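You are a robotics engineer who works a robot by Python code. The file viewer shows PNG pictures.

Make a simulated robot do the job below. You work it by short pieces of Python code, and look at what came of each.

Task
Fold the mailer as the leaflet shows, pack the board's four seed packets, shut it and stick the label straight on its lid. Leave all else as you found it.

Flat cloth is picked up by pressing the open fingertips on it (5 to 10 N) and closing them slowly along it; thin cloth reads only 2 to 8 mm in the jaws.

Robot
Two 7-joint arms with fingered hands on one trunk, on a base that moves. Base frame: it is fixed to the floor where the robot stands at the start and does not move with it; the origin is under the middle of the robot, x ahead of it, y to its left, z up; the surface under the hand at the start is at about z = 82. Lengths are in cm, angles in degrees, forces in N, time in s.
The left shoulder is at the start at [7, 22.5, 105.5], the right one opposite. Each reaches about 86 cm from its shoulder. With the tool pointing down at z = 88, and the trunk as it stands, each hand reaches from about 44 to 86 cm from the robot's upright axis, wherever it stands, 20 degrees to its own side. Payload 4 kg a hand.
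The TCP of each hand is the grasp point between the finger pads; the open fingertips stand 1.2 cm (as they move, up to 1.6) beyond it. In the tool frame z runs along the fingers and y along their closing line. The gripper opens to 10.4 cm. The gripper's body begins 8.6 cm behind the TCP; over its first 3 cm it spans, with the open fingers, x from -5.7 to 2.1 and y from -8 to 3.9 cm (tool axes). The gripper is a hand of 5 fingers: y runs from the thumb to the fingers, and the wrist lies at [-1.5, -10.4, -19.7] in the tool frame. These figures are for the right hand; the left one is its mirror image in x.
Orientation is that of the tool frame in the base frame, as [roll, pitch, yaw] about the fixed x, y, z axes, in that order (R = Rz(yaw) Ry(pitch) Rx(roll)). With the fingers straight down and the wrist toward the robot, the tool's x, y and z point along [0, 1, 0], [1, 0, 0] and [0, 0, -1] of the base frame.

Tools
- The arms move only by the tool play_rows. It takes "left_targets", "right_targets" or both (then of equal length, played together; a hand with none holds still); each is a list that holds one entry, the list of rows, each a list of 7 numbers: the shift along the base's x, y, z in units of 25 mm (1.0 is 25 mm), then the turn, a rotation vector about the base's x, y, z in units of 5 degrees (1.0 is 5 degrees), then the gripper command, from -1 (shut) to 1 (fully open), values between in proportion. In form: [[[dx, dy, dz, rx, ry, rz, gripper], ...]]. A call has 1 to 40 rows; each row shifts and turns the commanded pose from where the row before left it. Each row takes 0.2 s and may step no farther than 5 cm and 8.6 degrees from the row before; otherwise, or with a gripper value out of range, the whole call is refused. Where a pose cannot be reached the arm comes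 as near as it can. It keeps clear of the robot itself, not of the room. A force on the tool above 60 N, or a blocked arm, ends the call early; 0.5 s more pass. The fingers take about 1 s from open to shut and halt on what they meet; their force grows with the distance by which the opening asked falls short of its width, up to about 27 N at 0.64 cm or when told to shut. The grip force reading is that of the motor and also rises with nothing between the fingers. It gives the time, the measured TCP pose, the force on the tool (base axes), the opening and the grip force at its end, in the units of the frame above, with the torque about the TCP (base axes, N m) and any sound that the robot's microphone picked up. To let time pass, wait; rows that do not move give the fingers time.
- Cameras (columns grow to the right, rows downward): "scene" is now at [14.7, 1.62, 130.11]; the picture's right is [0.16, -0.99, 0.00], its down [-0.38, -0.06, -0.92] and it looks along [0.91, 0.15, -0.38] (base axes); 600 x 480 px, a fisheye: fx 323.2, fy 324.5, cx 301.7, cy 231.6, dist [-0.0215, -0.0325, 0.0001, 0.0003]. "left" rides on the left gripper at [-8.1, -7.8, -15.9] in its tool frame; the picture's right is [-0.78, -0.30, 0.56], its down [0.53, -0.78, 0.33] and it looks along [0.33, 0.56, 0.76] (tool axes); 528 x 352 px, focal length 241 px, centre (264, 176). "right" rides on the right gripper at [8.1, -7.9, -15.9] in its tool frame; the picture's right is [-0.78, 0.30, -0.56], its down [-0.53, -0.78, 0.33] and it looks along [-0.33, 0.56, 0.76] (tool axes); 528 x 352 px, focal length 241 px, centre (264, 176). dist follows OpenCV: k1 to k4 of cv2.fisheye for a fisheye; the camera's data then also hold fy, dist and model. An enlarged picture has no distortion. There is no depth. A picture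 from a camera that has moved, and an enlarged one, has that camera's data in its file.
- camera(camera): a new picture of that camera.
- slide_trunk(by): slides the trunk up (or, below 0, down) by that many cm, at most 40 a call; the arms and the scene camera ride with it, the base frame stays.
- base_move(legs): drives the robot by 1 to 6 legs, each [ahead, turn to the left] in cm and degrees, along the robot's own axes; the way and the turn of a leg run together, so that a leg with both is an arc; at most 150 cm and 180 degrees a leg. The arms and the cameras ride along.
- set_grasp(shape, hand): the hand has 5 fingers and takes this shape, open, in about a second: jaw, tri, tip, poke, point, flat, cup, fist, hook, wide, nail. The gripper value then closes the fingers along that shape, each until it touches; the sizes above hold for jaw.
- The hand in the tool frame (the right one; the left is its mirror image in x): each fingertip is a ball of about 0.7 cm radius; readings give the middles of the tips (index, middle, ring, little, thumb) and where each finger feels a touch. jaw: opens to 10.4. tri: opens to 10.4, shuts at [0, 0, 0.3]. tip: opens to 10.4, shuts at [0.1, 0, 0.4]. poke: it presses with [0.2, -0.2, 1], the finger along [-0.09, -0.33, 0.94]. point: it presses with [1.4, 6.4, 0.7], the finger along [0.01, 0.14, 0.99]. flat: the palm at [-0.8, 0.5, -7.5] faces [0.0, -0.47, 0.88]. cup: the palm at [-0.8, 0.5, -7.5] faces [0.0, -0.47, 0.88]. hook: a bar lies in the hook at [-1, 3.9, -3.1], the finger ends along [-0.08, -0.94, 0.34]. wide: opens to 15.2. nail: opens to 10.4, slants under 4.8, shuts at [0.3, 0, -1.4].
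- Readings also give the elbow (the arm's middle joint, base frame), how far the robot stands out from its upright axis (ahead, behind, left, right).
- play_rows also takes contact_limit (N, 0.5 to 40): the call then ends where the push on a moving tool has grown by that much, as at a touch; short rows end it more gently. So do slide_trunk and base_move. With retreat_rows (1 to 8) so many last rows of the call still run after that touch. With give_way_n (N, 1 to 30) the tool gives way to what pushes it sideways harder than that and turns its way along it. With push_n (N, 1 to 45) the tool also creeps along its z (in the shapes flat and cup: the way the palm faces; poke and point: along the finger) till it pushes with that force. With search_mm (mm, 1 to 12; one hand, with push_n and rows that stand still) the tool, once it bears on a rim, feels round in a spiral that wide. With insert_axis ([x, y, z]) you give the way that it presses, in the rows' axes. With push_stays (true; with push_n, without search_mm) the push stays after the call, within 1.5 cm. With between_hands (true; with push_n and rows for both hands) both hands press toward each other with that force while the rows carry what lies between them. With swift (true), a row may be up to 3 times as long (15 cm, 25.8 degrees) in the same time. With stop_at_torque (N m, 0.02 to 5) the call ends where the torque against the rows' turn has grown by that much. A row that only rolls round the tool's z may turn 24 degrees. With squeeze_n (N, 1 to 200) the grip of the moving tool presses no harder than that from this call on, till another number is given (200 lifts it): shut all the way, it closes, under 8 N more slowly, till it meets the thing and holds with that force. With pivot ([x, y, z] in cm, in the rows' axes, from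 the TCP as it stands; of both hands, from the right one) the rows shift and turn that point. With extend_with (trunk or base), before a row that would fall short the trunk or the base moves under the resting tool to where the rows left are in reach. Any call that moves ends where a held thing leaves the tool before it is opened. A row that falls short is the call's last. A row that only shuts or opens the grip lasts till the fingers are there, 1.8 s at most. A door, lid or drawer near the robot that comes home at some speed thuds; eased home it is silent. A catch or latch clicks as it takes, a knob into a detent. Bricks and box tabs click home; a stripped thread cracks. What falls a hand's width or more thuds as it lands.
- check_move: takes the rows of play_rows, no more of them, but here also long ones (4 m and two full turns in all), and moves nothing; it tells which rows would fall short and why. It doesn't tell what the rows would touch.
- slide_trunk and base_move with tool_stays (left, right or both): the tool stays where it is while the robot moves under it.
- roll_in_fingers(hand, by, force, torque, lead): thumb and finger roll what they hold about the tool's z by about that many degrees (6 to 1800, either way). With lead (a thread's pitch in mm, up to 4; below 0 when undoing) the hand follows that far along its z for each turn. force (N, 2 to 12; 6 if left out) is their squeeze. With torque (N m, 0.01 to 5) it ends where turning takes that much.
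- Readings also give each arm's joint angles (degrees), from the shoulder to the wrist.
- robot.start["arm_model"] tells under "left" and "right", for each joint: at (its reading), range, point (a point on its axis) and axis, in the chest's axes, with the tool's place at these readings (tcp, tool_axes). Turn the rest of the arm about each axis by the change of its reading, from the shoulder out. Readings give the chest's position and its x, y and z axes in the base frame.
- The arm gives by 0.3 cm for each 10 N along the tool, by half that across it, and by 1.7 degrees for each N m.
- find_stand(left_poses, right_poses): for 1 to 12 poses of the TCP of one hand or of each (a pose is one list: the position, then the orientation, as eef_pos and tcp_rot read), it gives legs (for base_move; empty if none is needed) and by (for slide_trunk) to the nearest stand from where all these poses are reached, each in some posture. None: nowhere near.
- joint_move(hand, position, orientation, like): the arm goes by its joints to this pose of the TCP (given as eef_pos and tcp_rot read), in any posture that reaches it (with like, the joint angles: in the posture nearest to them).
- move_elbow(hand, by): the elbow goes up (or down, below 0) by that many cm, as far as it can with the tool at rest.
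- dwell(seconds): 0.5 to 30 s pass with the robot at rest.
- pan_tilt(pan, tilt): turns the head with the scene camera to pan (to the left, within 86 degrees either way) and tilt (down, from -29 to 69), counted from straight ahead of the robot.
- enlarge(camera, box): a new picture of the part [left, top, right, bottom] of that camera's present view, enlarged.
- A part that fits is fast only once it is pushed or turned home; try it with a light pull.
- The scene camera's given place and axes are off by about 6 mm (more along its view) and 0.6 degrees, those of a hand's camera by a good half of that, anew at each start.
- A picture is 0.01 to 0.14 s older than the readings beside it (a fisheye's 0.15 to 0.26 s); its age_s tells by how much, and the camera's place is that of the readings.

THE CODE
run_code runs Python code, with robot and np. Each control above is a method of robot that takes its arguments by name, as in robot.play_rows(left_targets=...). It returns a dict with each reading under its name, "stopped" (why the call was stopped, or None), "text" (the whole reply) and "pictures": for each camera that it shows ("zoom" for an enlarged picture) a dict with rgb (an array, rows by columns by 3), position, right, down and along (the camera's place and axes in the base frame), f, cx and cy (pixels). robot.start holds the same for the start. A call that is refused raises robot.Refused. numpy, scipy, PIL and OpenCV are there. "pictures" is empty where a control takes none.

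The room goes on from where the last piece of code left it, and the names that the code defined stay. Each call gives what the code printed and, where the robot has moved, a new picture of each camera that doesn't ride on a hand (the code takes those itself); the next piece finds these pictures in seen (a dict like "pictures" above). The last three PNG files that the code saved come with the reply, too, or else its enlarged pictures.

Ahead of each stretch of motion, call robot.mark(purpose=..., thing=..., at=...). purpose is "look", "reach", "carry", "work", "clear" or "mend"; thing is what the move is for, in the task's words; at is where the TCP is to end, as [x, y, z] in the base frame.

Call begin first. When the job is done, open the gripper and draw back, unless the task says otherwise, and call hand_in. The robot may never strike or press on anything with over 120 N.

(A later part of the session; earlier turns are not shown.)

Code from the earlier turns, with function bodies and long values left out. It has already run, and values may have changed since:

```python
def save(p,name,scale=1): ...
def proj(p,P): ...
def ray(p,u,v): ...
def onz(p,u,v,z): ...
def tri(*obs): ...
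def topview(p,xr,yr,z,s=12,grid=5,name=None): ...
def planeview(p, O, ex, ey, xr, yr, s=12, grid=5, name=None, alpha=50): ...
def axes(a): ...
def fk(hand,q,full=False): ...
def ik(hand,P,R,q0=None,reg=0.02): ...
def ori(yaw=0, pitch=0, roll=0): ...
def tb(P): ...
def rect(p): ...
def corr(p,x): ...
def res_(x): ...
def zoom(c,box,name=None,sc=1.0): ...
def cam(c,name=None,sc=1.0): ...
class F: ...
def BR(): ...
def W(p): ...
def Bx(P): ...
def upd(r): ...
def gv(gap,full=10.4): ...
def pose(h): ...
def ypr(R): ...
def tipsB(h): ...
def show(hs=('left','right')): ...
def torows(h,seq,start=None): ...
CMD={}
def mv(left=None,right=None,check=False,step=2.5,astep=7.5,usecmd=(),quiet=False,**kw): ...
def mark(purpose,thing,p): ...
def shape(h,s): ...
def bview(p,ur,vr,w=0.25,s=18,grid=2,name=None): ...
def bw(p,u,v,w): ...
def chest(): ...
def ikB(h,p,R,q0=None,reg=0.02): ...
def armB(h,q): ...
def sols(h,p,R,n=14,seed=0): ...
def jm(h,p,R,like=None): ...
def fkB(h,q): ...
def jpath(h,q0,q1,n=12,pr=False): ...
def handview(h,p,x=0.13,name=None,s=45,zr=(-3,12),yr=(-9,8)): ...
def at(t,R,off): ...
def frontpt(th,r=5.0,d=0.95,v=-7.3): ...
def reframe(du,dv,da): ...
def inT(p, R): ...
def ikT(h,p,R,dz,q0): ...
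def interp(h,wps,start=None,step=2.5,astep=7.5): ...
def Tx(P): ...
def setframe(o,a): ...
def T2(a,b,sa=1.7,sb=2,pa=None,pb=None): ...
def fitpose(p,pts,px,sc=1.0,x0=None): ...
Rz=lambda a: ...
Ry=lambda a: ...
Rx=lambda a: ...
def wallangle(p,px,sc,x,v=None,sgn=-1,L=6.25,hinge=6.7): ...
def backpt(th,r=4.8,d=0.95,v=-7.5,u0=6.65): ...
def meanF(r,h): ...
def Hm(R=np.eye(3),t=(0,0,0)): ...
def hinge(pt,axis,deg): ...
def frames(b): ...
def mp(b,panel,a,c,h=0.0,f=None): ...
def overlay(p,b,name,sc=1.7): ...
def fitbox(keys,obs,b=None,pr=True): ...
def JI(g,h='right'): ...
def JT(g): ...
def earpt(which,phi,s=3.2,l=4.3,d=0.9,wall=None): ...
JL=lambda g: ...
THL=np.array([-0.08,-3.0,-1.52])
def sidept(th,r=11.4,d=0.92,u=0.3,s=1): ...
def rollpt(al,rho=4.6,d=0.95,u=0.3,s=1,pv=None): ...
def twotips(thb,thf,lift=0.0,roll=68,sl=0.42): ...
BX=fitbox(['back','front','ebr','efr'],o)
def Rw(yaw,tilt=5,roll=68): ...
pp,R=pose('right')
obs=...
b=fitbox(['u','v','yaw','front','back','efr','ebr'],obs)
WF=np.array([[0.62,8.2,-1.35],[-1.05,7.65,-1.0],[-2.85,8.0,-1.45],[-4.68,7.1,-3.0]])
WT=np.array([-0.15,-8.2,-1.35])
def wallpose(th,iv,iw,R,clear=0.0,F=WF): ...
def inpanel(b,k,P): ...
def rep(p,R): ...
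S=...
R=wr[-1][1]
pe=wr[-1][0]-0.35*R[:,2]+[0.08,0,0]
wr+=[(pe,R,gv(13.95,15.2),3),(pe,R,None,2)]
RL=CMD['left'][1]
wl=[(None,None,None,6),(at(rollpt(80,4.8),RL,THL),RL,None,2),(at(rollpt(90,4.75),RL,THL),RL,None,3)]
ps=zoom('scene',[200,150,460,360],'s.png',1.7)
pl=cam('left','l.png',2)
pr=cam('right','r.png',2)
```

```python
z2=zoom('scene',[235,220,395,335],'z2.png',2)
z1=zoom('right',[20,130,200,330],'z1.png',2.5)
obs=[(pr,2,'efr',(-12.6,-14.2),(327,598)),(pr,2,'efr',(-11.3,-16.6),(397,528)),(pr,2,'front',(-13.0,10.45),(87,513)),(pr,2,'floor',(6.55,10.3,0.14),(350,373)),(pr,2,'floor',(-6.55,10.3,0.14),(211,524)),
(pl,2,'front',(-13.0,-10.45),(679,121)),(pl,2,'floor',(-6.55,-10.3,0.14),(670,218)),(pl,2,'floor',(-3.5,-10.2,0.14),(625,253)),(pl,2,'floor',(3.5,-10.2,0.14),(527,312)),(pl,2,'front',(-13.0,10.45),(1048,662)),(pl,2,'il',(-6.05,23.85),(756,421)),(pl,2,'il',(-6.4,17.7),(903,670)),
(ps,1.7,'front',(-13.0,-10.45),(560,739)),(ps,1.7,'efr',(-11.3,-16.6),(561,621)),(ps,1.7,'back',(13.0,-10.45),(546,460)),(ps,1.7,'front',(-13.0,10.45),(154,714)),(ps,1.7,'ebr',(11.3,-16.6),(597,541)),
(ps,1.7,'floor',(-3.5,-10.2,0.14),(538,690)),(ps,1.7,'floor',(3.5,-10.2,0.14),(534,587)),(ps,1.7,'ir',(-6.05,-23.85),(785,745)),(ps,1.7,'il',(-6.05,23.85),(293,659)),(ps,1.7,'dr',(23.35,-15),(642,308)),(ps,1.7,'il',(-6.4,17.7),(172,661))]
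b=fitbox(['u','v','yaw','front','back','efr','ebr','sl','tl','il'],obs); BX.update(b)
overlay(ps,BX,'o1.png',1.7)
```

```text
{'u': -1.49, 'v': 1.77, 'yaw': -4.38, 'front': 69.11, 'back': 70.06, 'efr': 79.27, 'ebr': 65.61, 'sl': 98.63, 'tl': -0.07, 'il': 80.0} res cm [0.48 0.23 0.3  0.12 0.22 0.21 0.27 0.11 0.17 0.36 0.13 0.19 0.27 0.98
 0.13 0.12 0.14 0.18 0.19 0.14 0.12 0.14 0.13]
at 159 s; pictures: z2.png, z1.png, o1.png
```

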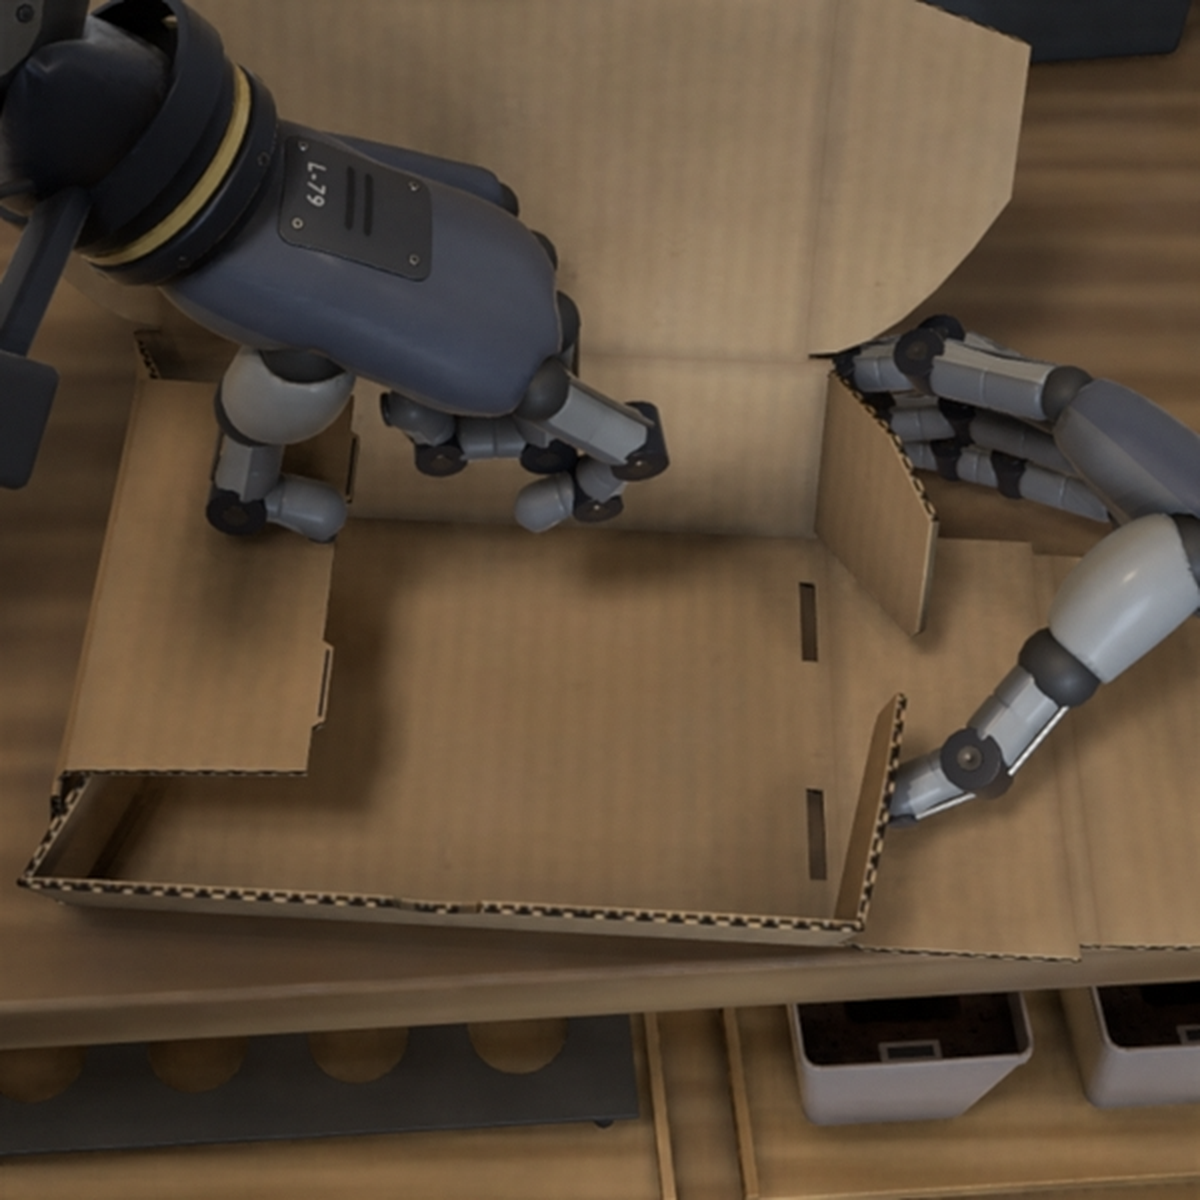

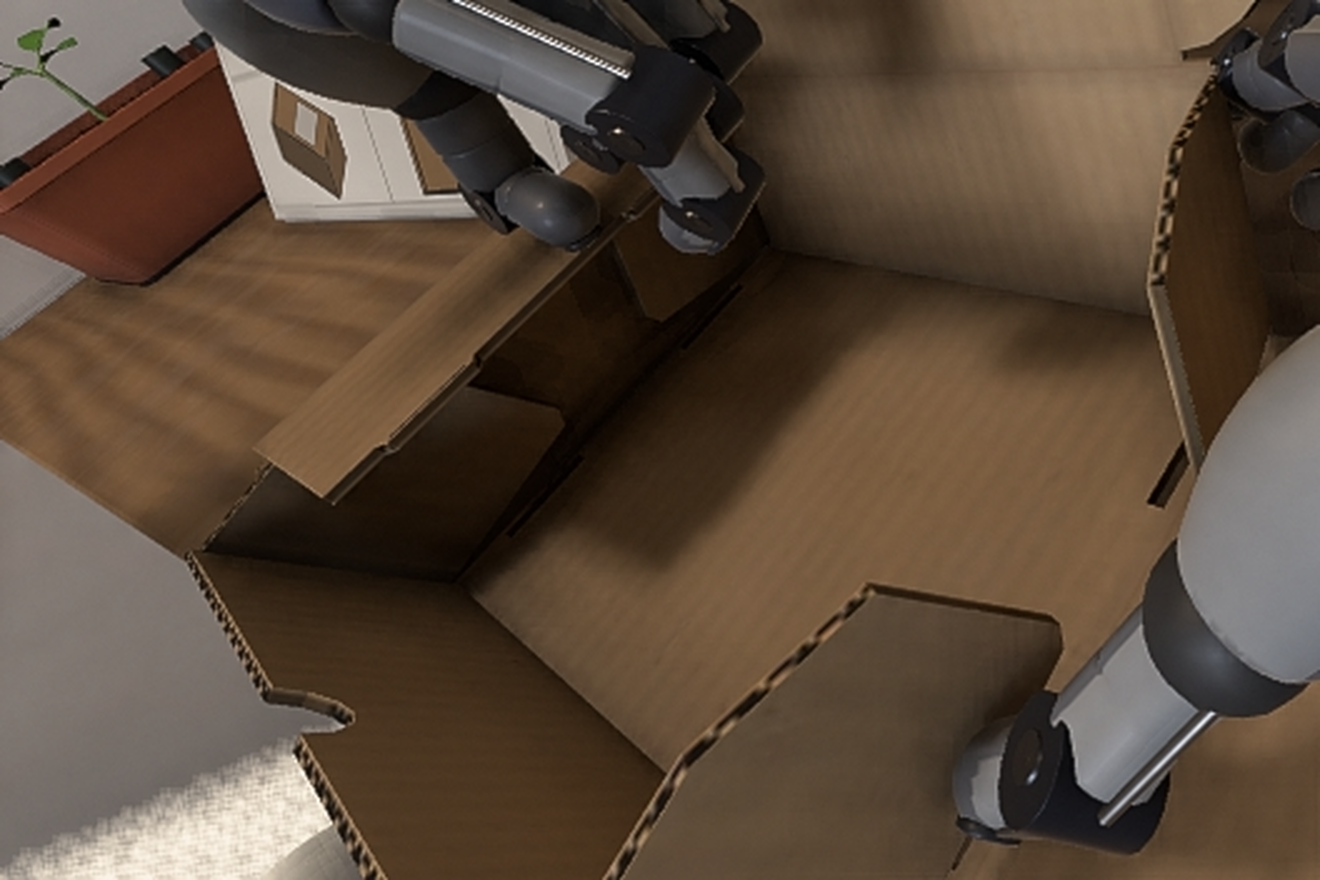

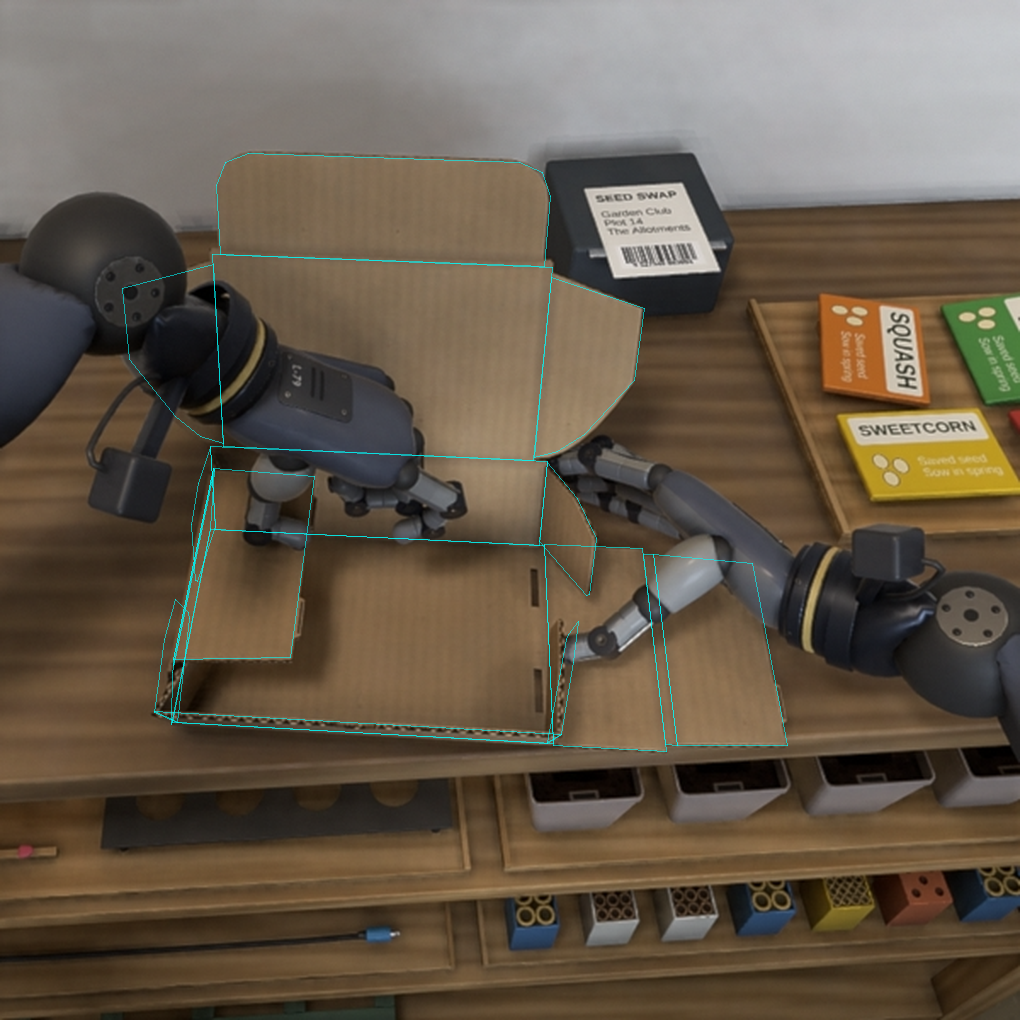

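```python
pp,R=pose('right'); print('wide tips now',np.round((tipsB('right')-pp)@R,2))
RL=CMD['left'][1]
arc=[(0.1,7.2,9.8),(0.1,9.1,11.75),(0.1,11.9,12.55),(0.1,15.2,12.35),(-0.5,15.8,15.5)]
wl=[(None,None,None,4)]+[(at(t,RL,THL),RL,None,n) for t,n in zip(arc,(2,2,2,2,2))]+[((-4,8,15.5),ori(-55,8,0),None,5)]
Rr=Rw(11,8,64); pw=at((9.0,-7.6,5.3),Rr,WF[0])
wr=[(pose('right')[0]+[0.3,0,0.1],None,1.0,3),(None,None,None,9),(pw,Rr,None,4)]
mv(left=wl+[((-9.8,3.8,9),ori(-4,20,0),None),((-9.2,3.8,3.3),ori(-4,20,0),None),((-6.2,3.2,3.3),ori(0,0,0),None)],right=wr,check=True)
```

```text
wide tips now [[ 0.47  6.65 -0.27]
 [-1.12  6.94 -0.35]
 [-2.82  6.7  -0.41]
 [-4.44  6.49 -2.39]
 [-0.01 -5.77 -0.01]]
32 rows: every row is in reach
left fingertips at the last pose, as now bent (base frame): [[53.9, 26.4, 86.4], [51.1, 28.6, 89.7], [51.4, 30.2, 90.5], [51.7, 31.3, 91.2], [48.2, 28.6, 86.6]]
right fingertips at the last pose, as now bent (base frame): [[60.0, 13.3, 86.7], [60.1, 12.5, 85.2], [59.7, 11.9, 83.6], [59.1, 9.5, 83.0], [47.0, 15.2, 84.3]]
at 159 s; pictures: scene
```

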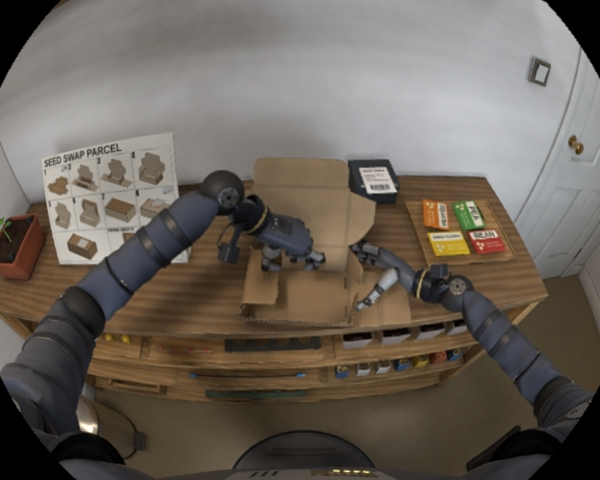

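```python
wr=[(pose('right')[0]+[0.2,-0.3,0.1],None,1.0,3)]
mark('mend','left side wall of the mailer',(-4,8,15.5))
r=mv(left=wl,right=wr,usecmd=('left',))
shape('left','jaw'); show(['left','right'])
pp,R=pose('right'); print('wide tips now',np.round((tipsB('right')-pp)@R,2))
ps=zoom('scene',[170,150,430,360],'s.png',1.7); pl=cam('left','l.png',2); pr=cam('right','r.png',2)
```

```text
t 162.8 stopped: None
  > left joints allow a turn about the tool's z of: [200.0, -70.0]
  > right joints allow a turn about the tool's z of: [0.0, -120.0]
 left: p [-4.06  7.81 15.11] ypr [-55.2   7.8   0. ] F [ 0.6  0.6 -1. ] gap 4.56 gf 0.1 idx [-2.54  5.48 16.94] thumb [-6.03 10.38 16.12] q [ 41  43 -45 125  58 -69   9]
 right: p [ 0.8  -9.55  3.45] ypr [18.7 13.5 63.4] F [ 0.2 -0.   0.7] gap 15.15 gf 0.1 idx [ 8.97 -9.68  5.53] thumb [ -7.32 -11.86   3.26] q [ 14  40 -35  93 109 -29  -6]
t 163.7 stopped: None
 left: p [-3.85  7.91 15.16] ypr [-55.2   7.8   0. ] F [ 1.1 -0.2 -0.2] gap 8.98 gf 0.0 idx [-0.97  2.84 15.58] thumb [-7.21 12.59 14.2 ] q [ 41  43 -45 125  58 -69   8]
 right: p [ 0.81 -9.56  3.44] ypr [18.7 13.5 63.4] F [-0.5  0.1  0.2] gap 15.15 gf 0.1 idx [ 8.97 -9.69  5.52] thumb [ -7.32 -11.87   3.25] q [ 14  40 -35  93 109 -29  -6]
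wide tips now [[ 0.63  8.27 -1.49]
 [-1.14  8.29 -1.33]
 [-2.82  8.38 -1.62]
 [-4.49  7.67 -3.68]
 [ 0.02 -8.31 -1.52]]
at 165 s; pictures: scene, s.png, l.png, r.png
```

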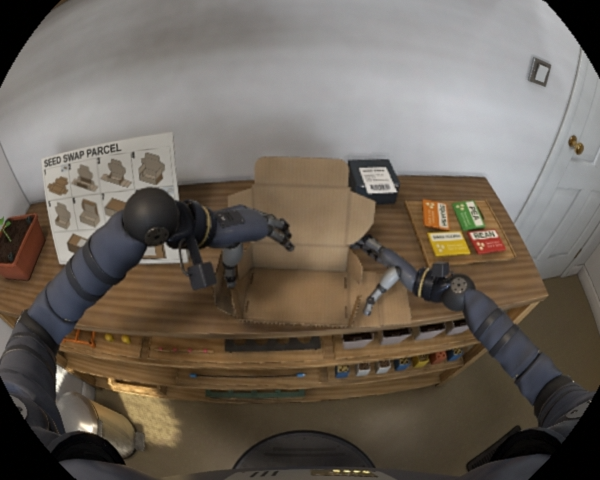

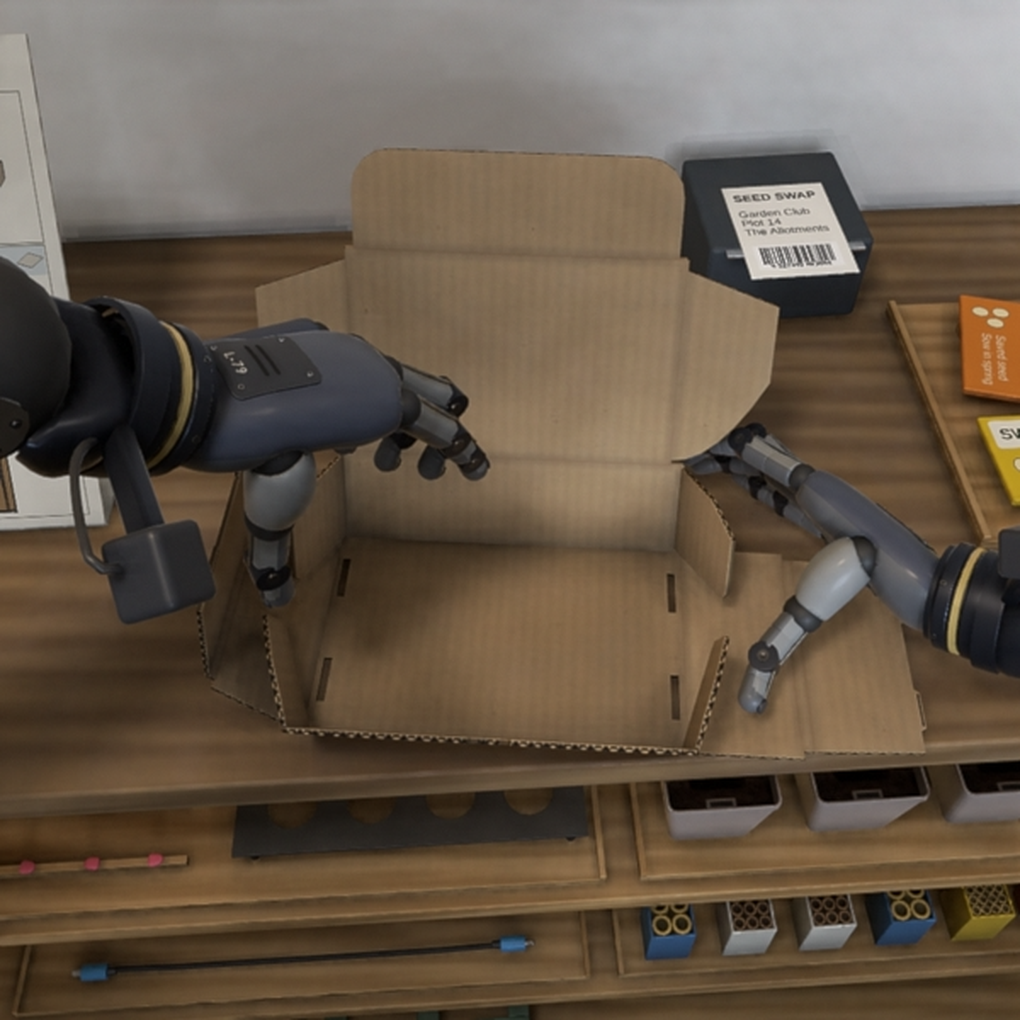

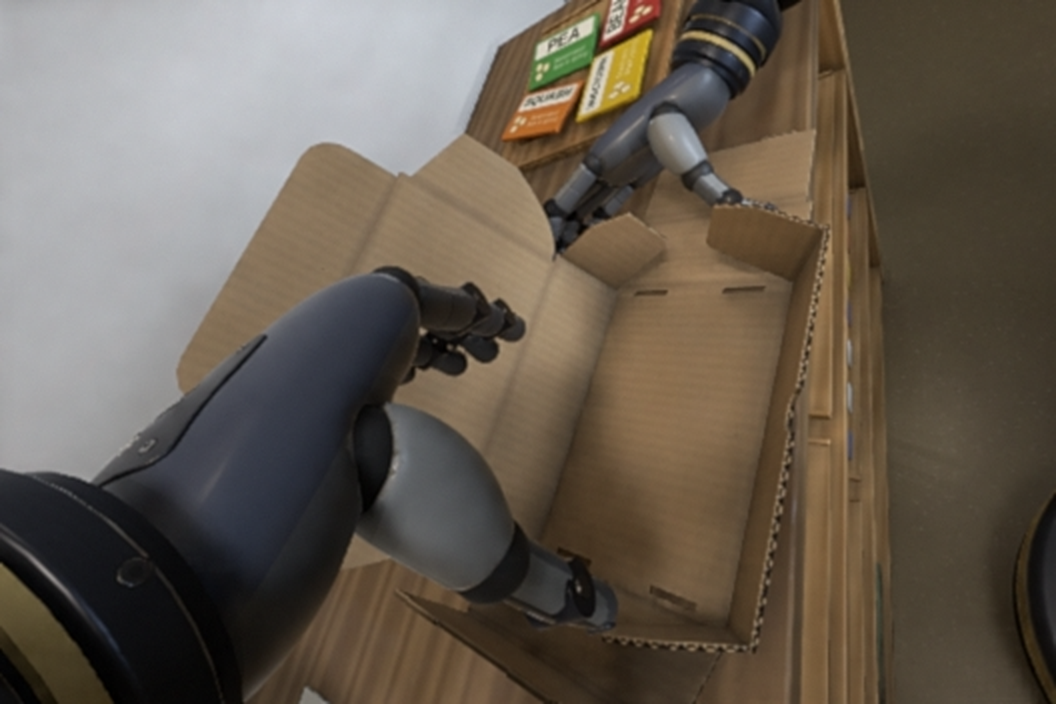

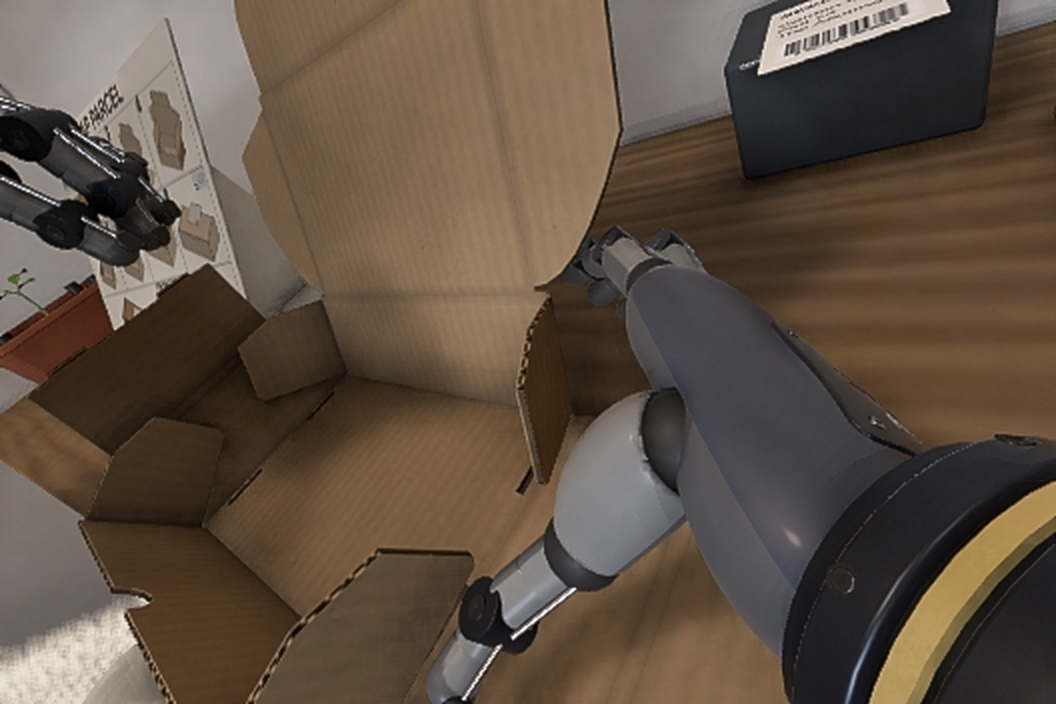

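```python
WF=np.array([[0.63,8.27,-1.49],[-1.14,8.29,-1.33],[-2.82,8.38,-1.62],[-4.49,7.67,-3.68]]); WT=np.array([0.02,-8.31,-1.52])
obs=[(pr,2,'efr',(-12.6,-14.2),(312,607)),(pr,2,'efr',(-11.3,-16.6),(378,550)),(pr,2,'front',(-13.0,10.45),(80,522)),(pr,2,'floor',(6.55,10.3,0.14),(346,374)),(pr,2,'floor',(-6.55,10.3,0.14),(203,526)),
(pr,2,'il',(-6.05,23.85),(28,394)),(pr,2,'il',(6.05,23.85),(209,264)),(pr,2,'il',(-6.4,17.7),(110,455)),(pr,2,'efl',(-11.3,16.6),(153,418)),(pr,2,'ebl',(11.3,16.6),(239,348)),
(pl,2,'front',(-13.0,-10.45),(829,228)),(pl,2,'floor',(-3.5,-10.2,0.14),(744,289)),(pl,2,'floor',(3.5,-10.2,0.14),(651,292)),(pl,2,'front',(-13.0,10.45),(753,648)),(pl,2,'il',(6.05,23.85),(396,590)),(pl,2,'floor',(-3.5,10.2,0.14),(673,598)),(pl,2,'efr',(-11.3,-16.6),(714,206)),(pl,2,'ebr',(11.3,-16.6),(665,237)),(pl,2,'dr',(23.35,-15),(464,134)),
(ps,1.7,'front',(-13.0,-10.45),(697,751)),(ps,1.7,'efr',(-11.3,-16.6),(725,639)),(ps,1.7,'back',(13.0,-10.45),(684,464)),(ps,1.7,'front',(-13.0,10.45),(284,729)),(ps,1.7,'ebr',(11.3,-16.6),(733,545)),
(ps,1.7,'floor',(-3.5,-10.2,0.14),(675,697)),(ps,1.7,'floor',(3.5,-10.2,0.14),(672,592)),(ps,1.7,'floor',(-3.5,10.2,0.14),(324,679)),(ps,1.7,'floor',(3.5,10.2,0.14),(344,578)),(ps,1.7,'ir',(-6.05,-23.85),(925,752)),(ps,1.7,'dr',(23.35,-15),(779,308)),(ps,1.7,'il',(-6.4,17.7),(207,675)),(ps,1.7,'il',(-6.05,23.85),(199,606))]
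BX.update(sl=40,tl=0,il=30,efl=70,ebl=70)
b=fitbox(['u','v','yaw','front','back','efr','ebr','efl','ebl','sl','il'],obs); BX.update(b)
overlay(ps,BX,'o1.png',1.7)
```

```text
{'u': -1.43, 'v': 1.82, 'yaw': -4.5, 'front': 65.68, 'back': 69.08, 'efr': 74.02, 'ebr': 69.79, 'efl': 70.78, 'ebl': 78.92, 'sl': 49.72, 'il': 49.96} res cm [0.92 0.1  0.45 0.24 0.14 0.29 0.3  0.62 0.18 0.09 0.12 0.05 0.09 0.3
 0.14 0.23 0.1  2.96 0.32 0.11 0.25 0.03 0.2  0.42 0.13 0.08 0.17 0.23
 0.09 0.14 0.1  0.21]
at 165 s; pictures: o1.png
```

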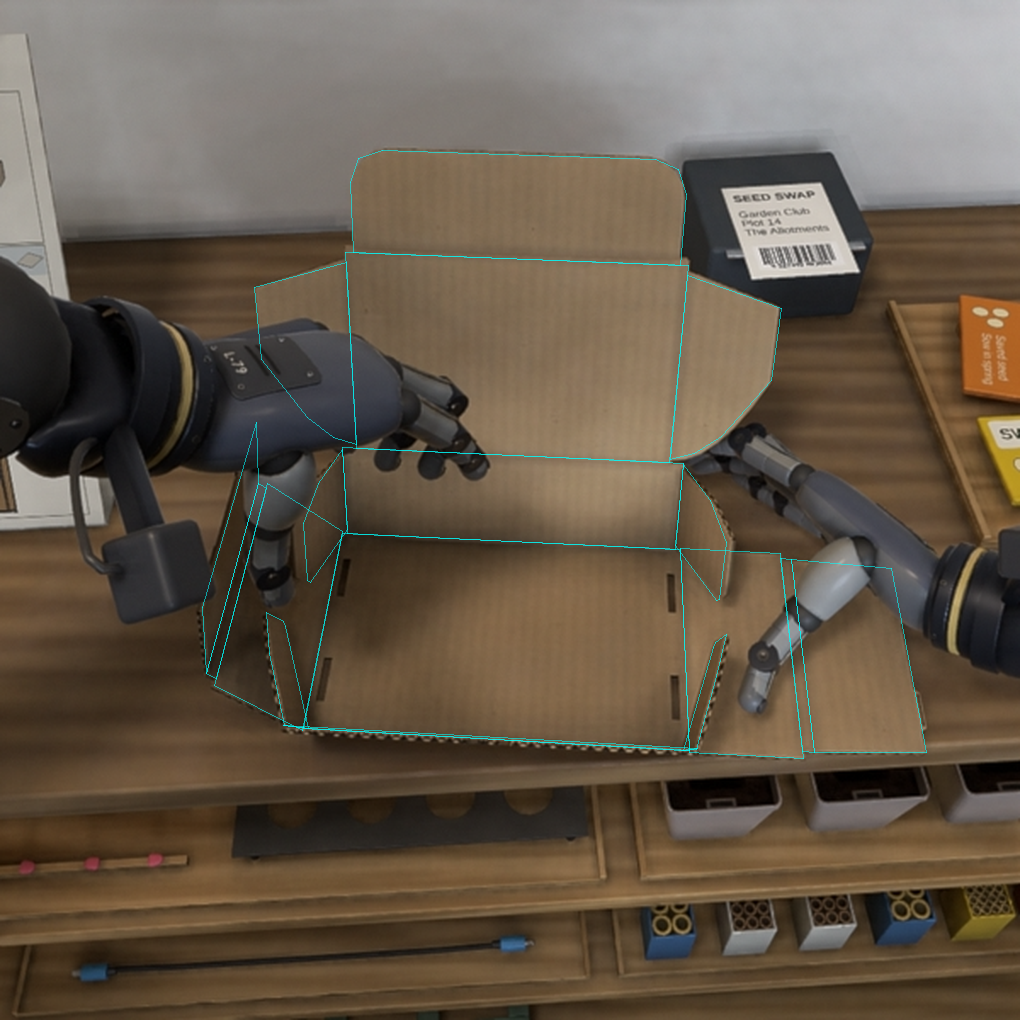

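```python
RLp=ori(BX['yaw'],90-BX['front'],0)
P0=mp(BX,'front',-6.7-9.0,1.0); P1=mp(BX,'front',-6.7-3.0,1.0)
print(P0,P1)
Rr=Rw(13,8,64); pw=at((9.6,-7.3,5.4),Rr,WF[0])
mark('mend','front wall of the mailer',P1)
r=mv(left=[(P0+[0.5,0.3,2.0],ori(-12,21,0),gv(4.5),6),(mp(BX,'front',-6.7-6.5,1.0),RLp,gv(3.5),2),(P1,RLp,gv(2.5),3),(None,None,-1,1),(None,None,None,1)],right=[(None,None,None,5),(pw,Rr,1.0,4)],usecmd=())
ps=zoom('scene',[170,150,430,360],'s.png',1.7); pl=cam('left','l.png',2); pr=cam('right','r.png',2)
```

```text
[-11.72910068   3.62853695   8.34133315] [-9.2657103   3.43477058  2.87377772]
t 169.5 stopped: None
  > left_mean force: [0.08, -0.2, 0.79]
  > left_touch: [[-0.63, -0.25, 0.39], [1.15, -0.37, 0.27], [2.74, -0.4, 0.08], -, [-0.06, -0.61, 0.22]]
  > right_mean force: [-0.22, 0.0, -0.05]
  > left joints allow a turn about the tool's z of: [310.0, -70.0]
  > right joints allow a turn about the tool's z of: [10.0, -90.0]
 left: p [-9.51  3.49  3.19] ypr [-4.6 24.5 -0.2] F [ 0.4 -0.4  1.5] gap 0.02 gf 27.0 idx [-9.34  2.91  2.85] thumb [-10.42   3.47   2.57] q [ 10  24 -65 127 -36 -81  65]
 right: p [ 1.64 -8.08  3.06] ypr [29.1 18.  62.5] F [ 0.9 -0.6 -0.1] gap 15.15 gf 0.0 idx [ 9.68 -7.3   5.45] thumb [ -6.16 -11.28   2.56] q [ 18  35 -35  86 112 -37 -13]
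at 170 s; pictures: scene, s.png, l.png, r.png
```

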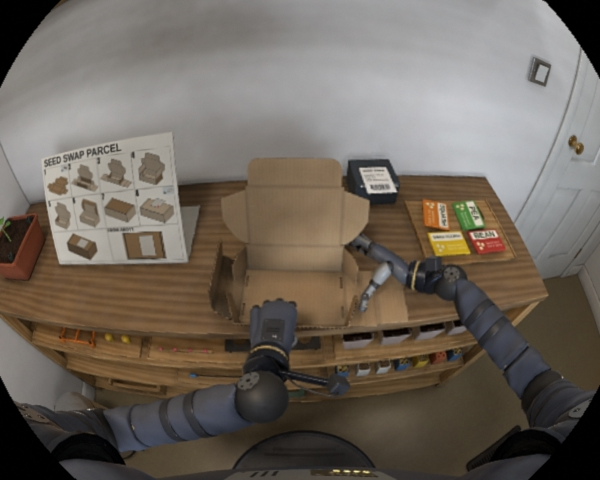

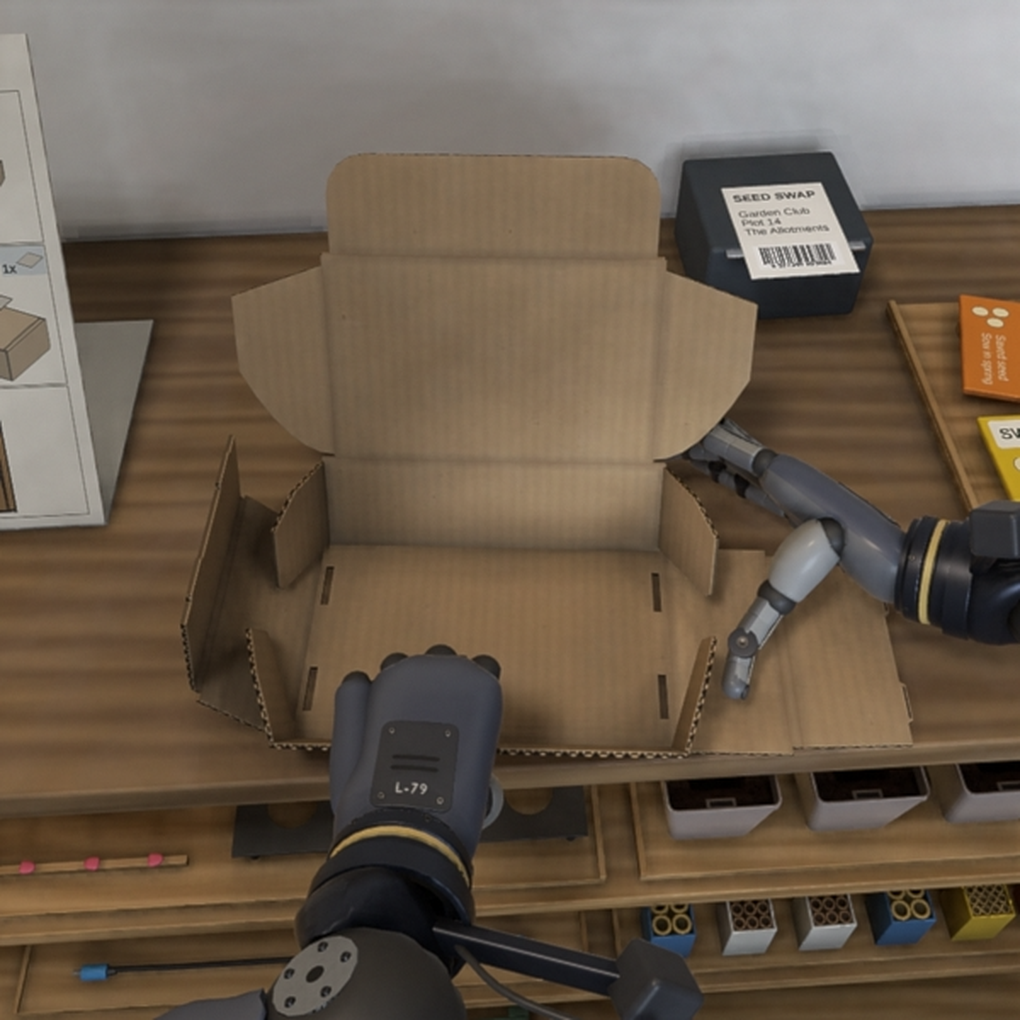

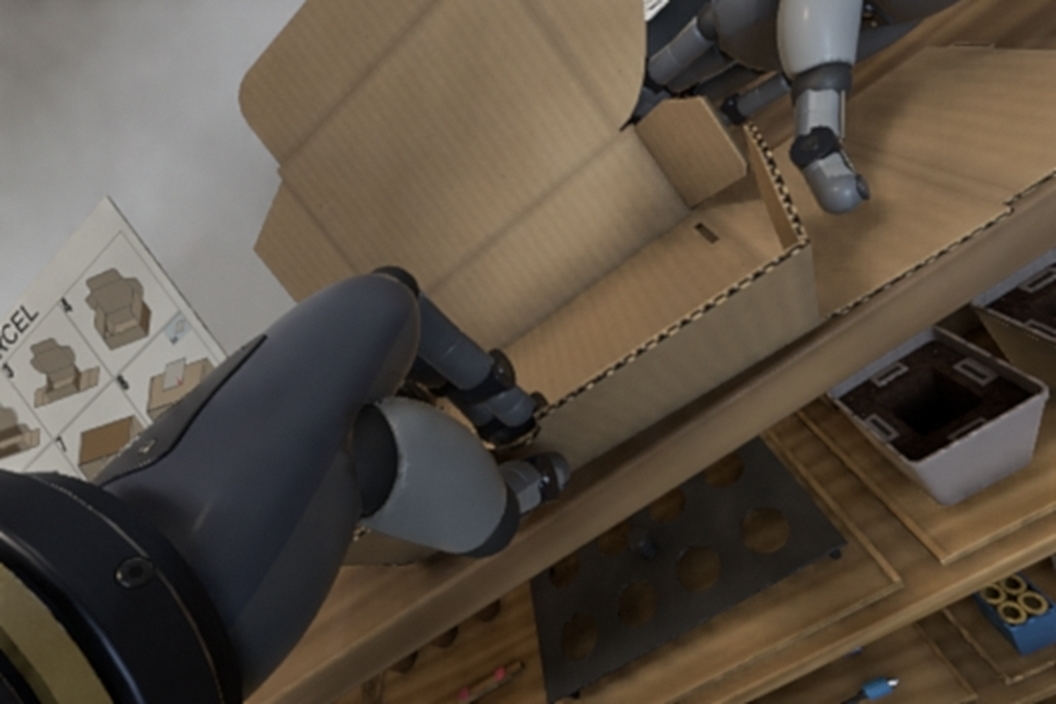

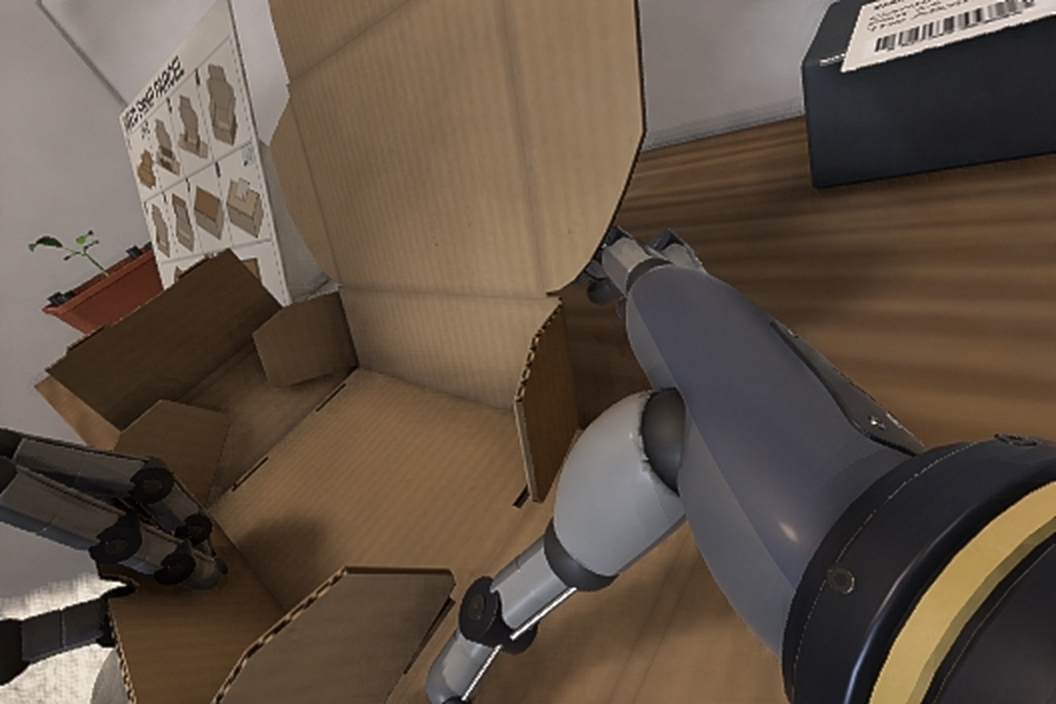

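```python
obs=[(pr,2,'efr',(-11.3,-16.6),(345,569)),(pr,2,'floor',(6.55,10.3,0.14),(358,366)),(pr,2,'floor',(3.5,10.2,0.14),(331,397)),(pr,2,'floor',(-3.5,10.2,0.14),(250,474)),
(pr,2,'il',(-6.05,23.85),(46,367)),(pr,2,'il',(6.05,23.85),(229,249)),(pr,2,'il',(-6.4,17.7),(120,432)),(pr,2,'efl',(-11.3,16.6),(160,401)),(pr,2,'ebl',(11.3,16.6),(253,332)),(pr,2,'ebr',(11.3,-16.6),(517,404)),
(pl,2,'front',(-13.0,-10.45),(805,241)),(pl,2,'floor',(3.5,-10.2,0.14),(707,233)),(pl,2,'floor',(6.55,-10.3,0.14),(690,209)),(pl,2,'efr',(-11.3,-16.6),(750,123)),(pl,2,'dl',(23.35,15),(254,248)),
(ps,1.7,'front',(-13.0,-10.45),(686,754)),(ps,1.7,'efr',(-11.3,-16.6),(714,639)),(ps,1.7,'back',(13.0,-10.45),(666,467)),(ps,1.7,'front',(-13.0,10.45),(271,744)),(ps,1.7,'ebr',(11.3,-16.6),(717,542)),
(ps,1.7,'floor',(-3.5,-10.2,0.14),(663,697)),(ps,1.7,'floor',(3.5,-10.2,0.14),(657,592)),(ps,1.7,'floor',(-3.5,10.2,0.14),(310,688)),(ps,1.7,'floor',(3.5,10.2,0.14),(327,585)),(ps,1.7,'ir',(-6.05,-23.85),(912,745)),(ps,1.7,'dr',(23.35,-15),(758,303)),(ps,1.7,'dl',(23.35,15),(231,297)),(ps,1.7,'il',(-6.4,17.7),(192,686)),(ps,1.7,'il',(-6.05,23.85),(182,625)),(ps,1.7,'il',(6.05,23.85),(232,436))]
b=fitbox(['u','v','yaw','front','back','efr','ebr','efl','ebl','sl','il'],obs); BX.update(b)
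pl_,Rl_=pose('left'); print(inpanel(BX,'front',pl_), np.round((tipsB('left')-pl_)@Rl_,2))
```

```text
{'u': -1.82, 'v': 2.64, 'yaw': -2.7, 'front': 63.72, 'back': 67.76, 'efr': 73.07, 'ebr': 66.33, 'efl': 71.02, 'ebl': 68.32, 'sl': 49.79, 'il': 48.33} res cm [0.22 0.33 0.06 0.07 0.35 0.14 0.9  0.06 0.03 0.02 0.09 0.15 0.22 0.13
 0.31 0.06 0.08 0.25 0.06 0.25 0.09 0.06 0.07 0.07 0.15 0.08 0.16 0.15
 0.14 0.17]
[-9.88716159  0.4831253   0.43423581] [[-0.56  0.06  0.4 ]
 [ 1.19  0.13  0.32]
 [ 2.71  0.03  0.1 ]
 [ 4.2   0.15 -1.27]
 [-0.09 -1.08  0.19]]
at 170 s; pictures: none, as the robot has not moved
```

```python
reframe(0.6,2.2,0); BX['u']-=0.6; BX['v']-=2.2
def H4(p,R):
    M=np.eye(4); M[:3,:3]=R; M[:3,3]=p; return M
def carry(panel,b0,b1,M0):
    M=frames(b1)[panel]@np.linalg.inv(frames(b0)[panel])@M0; return M[:3,3],M[:3,:3]
def lerpb(b0,b1,t): return {k:b0[k]+(b1[k]-b0[k])*t for k in b0}
b0=dict(BX); b1=dict(BX); b1.update(u=0,v=0,yaw=0,front=89)
M0=H4(*CMD['left'])
wl=[]
for t in np.linspace(0,1,7)[1:]:
    p,R=carry('front',b0,lerpb(b0,b1,t),M0); wl.append((p-[0,0,0.25*min(1,3*t)],R,None,1))
BX.update(b1); 
Rr=Rw(11,7,64); pw=wallpose(82,-8.9,5.2,Rr); rep(pw,Rr); print(wl[-1][0],ypr(wl[-1][1]))
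mark('mend','front and back walls of the mailer',wl[-1][0])
r=mv(left=wl+[(None,None,None,3)],right=[(pose('right')[0]+[0,0.5,0],None,None,3),(pw,Rr,None,4)],usecmd=('left',))
ps=zoom('scene',[170,150,430,360],'s.png',1.7); pl=cam('left','l.png',2); pr=cam('right','r.png',2)
```

```text
p [ 0.25 -9.5   3.06] idx [ 8.36 -9.01  5.28] mid [ 8.7  -9.59  3.63] little w 1.59 th [ -7.67 -12.42   2.73] ear l -0.31 gap 1.32 wall d -1.97 gap 0.09 body 1.8
[-6.23304605  0.44131309  2.692788  ] [-1.6 -0.9 -0.8]
t 171.7 stopped: None
  > left_mean force: [-2.61, 4.29, 9.01]
  > left_touch: [[-0.72, -0.27, 0.29], [1.09, -0.5, 0.2], [2.65, -0.7, 0.02], -, [-0.11, -0.7, 0.19]]
  > right_mean force: [1.2, -1.46, 0.76]
  > right_touch: [[0.95, 7.61, -1.88], -, -, -, -]
  > left joints allow a turn about the tool's z of: [250.0, -40.0]
  > right joints allow a turn about the tool's z of: [10.0, -100.0]
 left: p [-6.3   0.61  3.24] ypr [-1.7 -0.6 -0.9] F [-3.8  3.5  8.3] gap 0.02 gf 27.2 idx [-6.27  0.04  2.85] thumb [-7.39  0.55  3.06] q [ 21  14 -51 118  -3 -97  52]
 right: p [ 0.15 -9.46  3.05] ypr [25.  15.8 63.3] F [ 2.1 -0.4  0.8] gap 15.15 gf 0.1 idx [ 8.26 -8.99  5.27] thumb [ -7.78 -12.36   2.71] q [ 16  36 -36  90 109 -33  -9]
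at 172 s; pictures: scene, s.png, l.png, r.png
```

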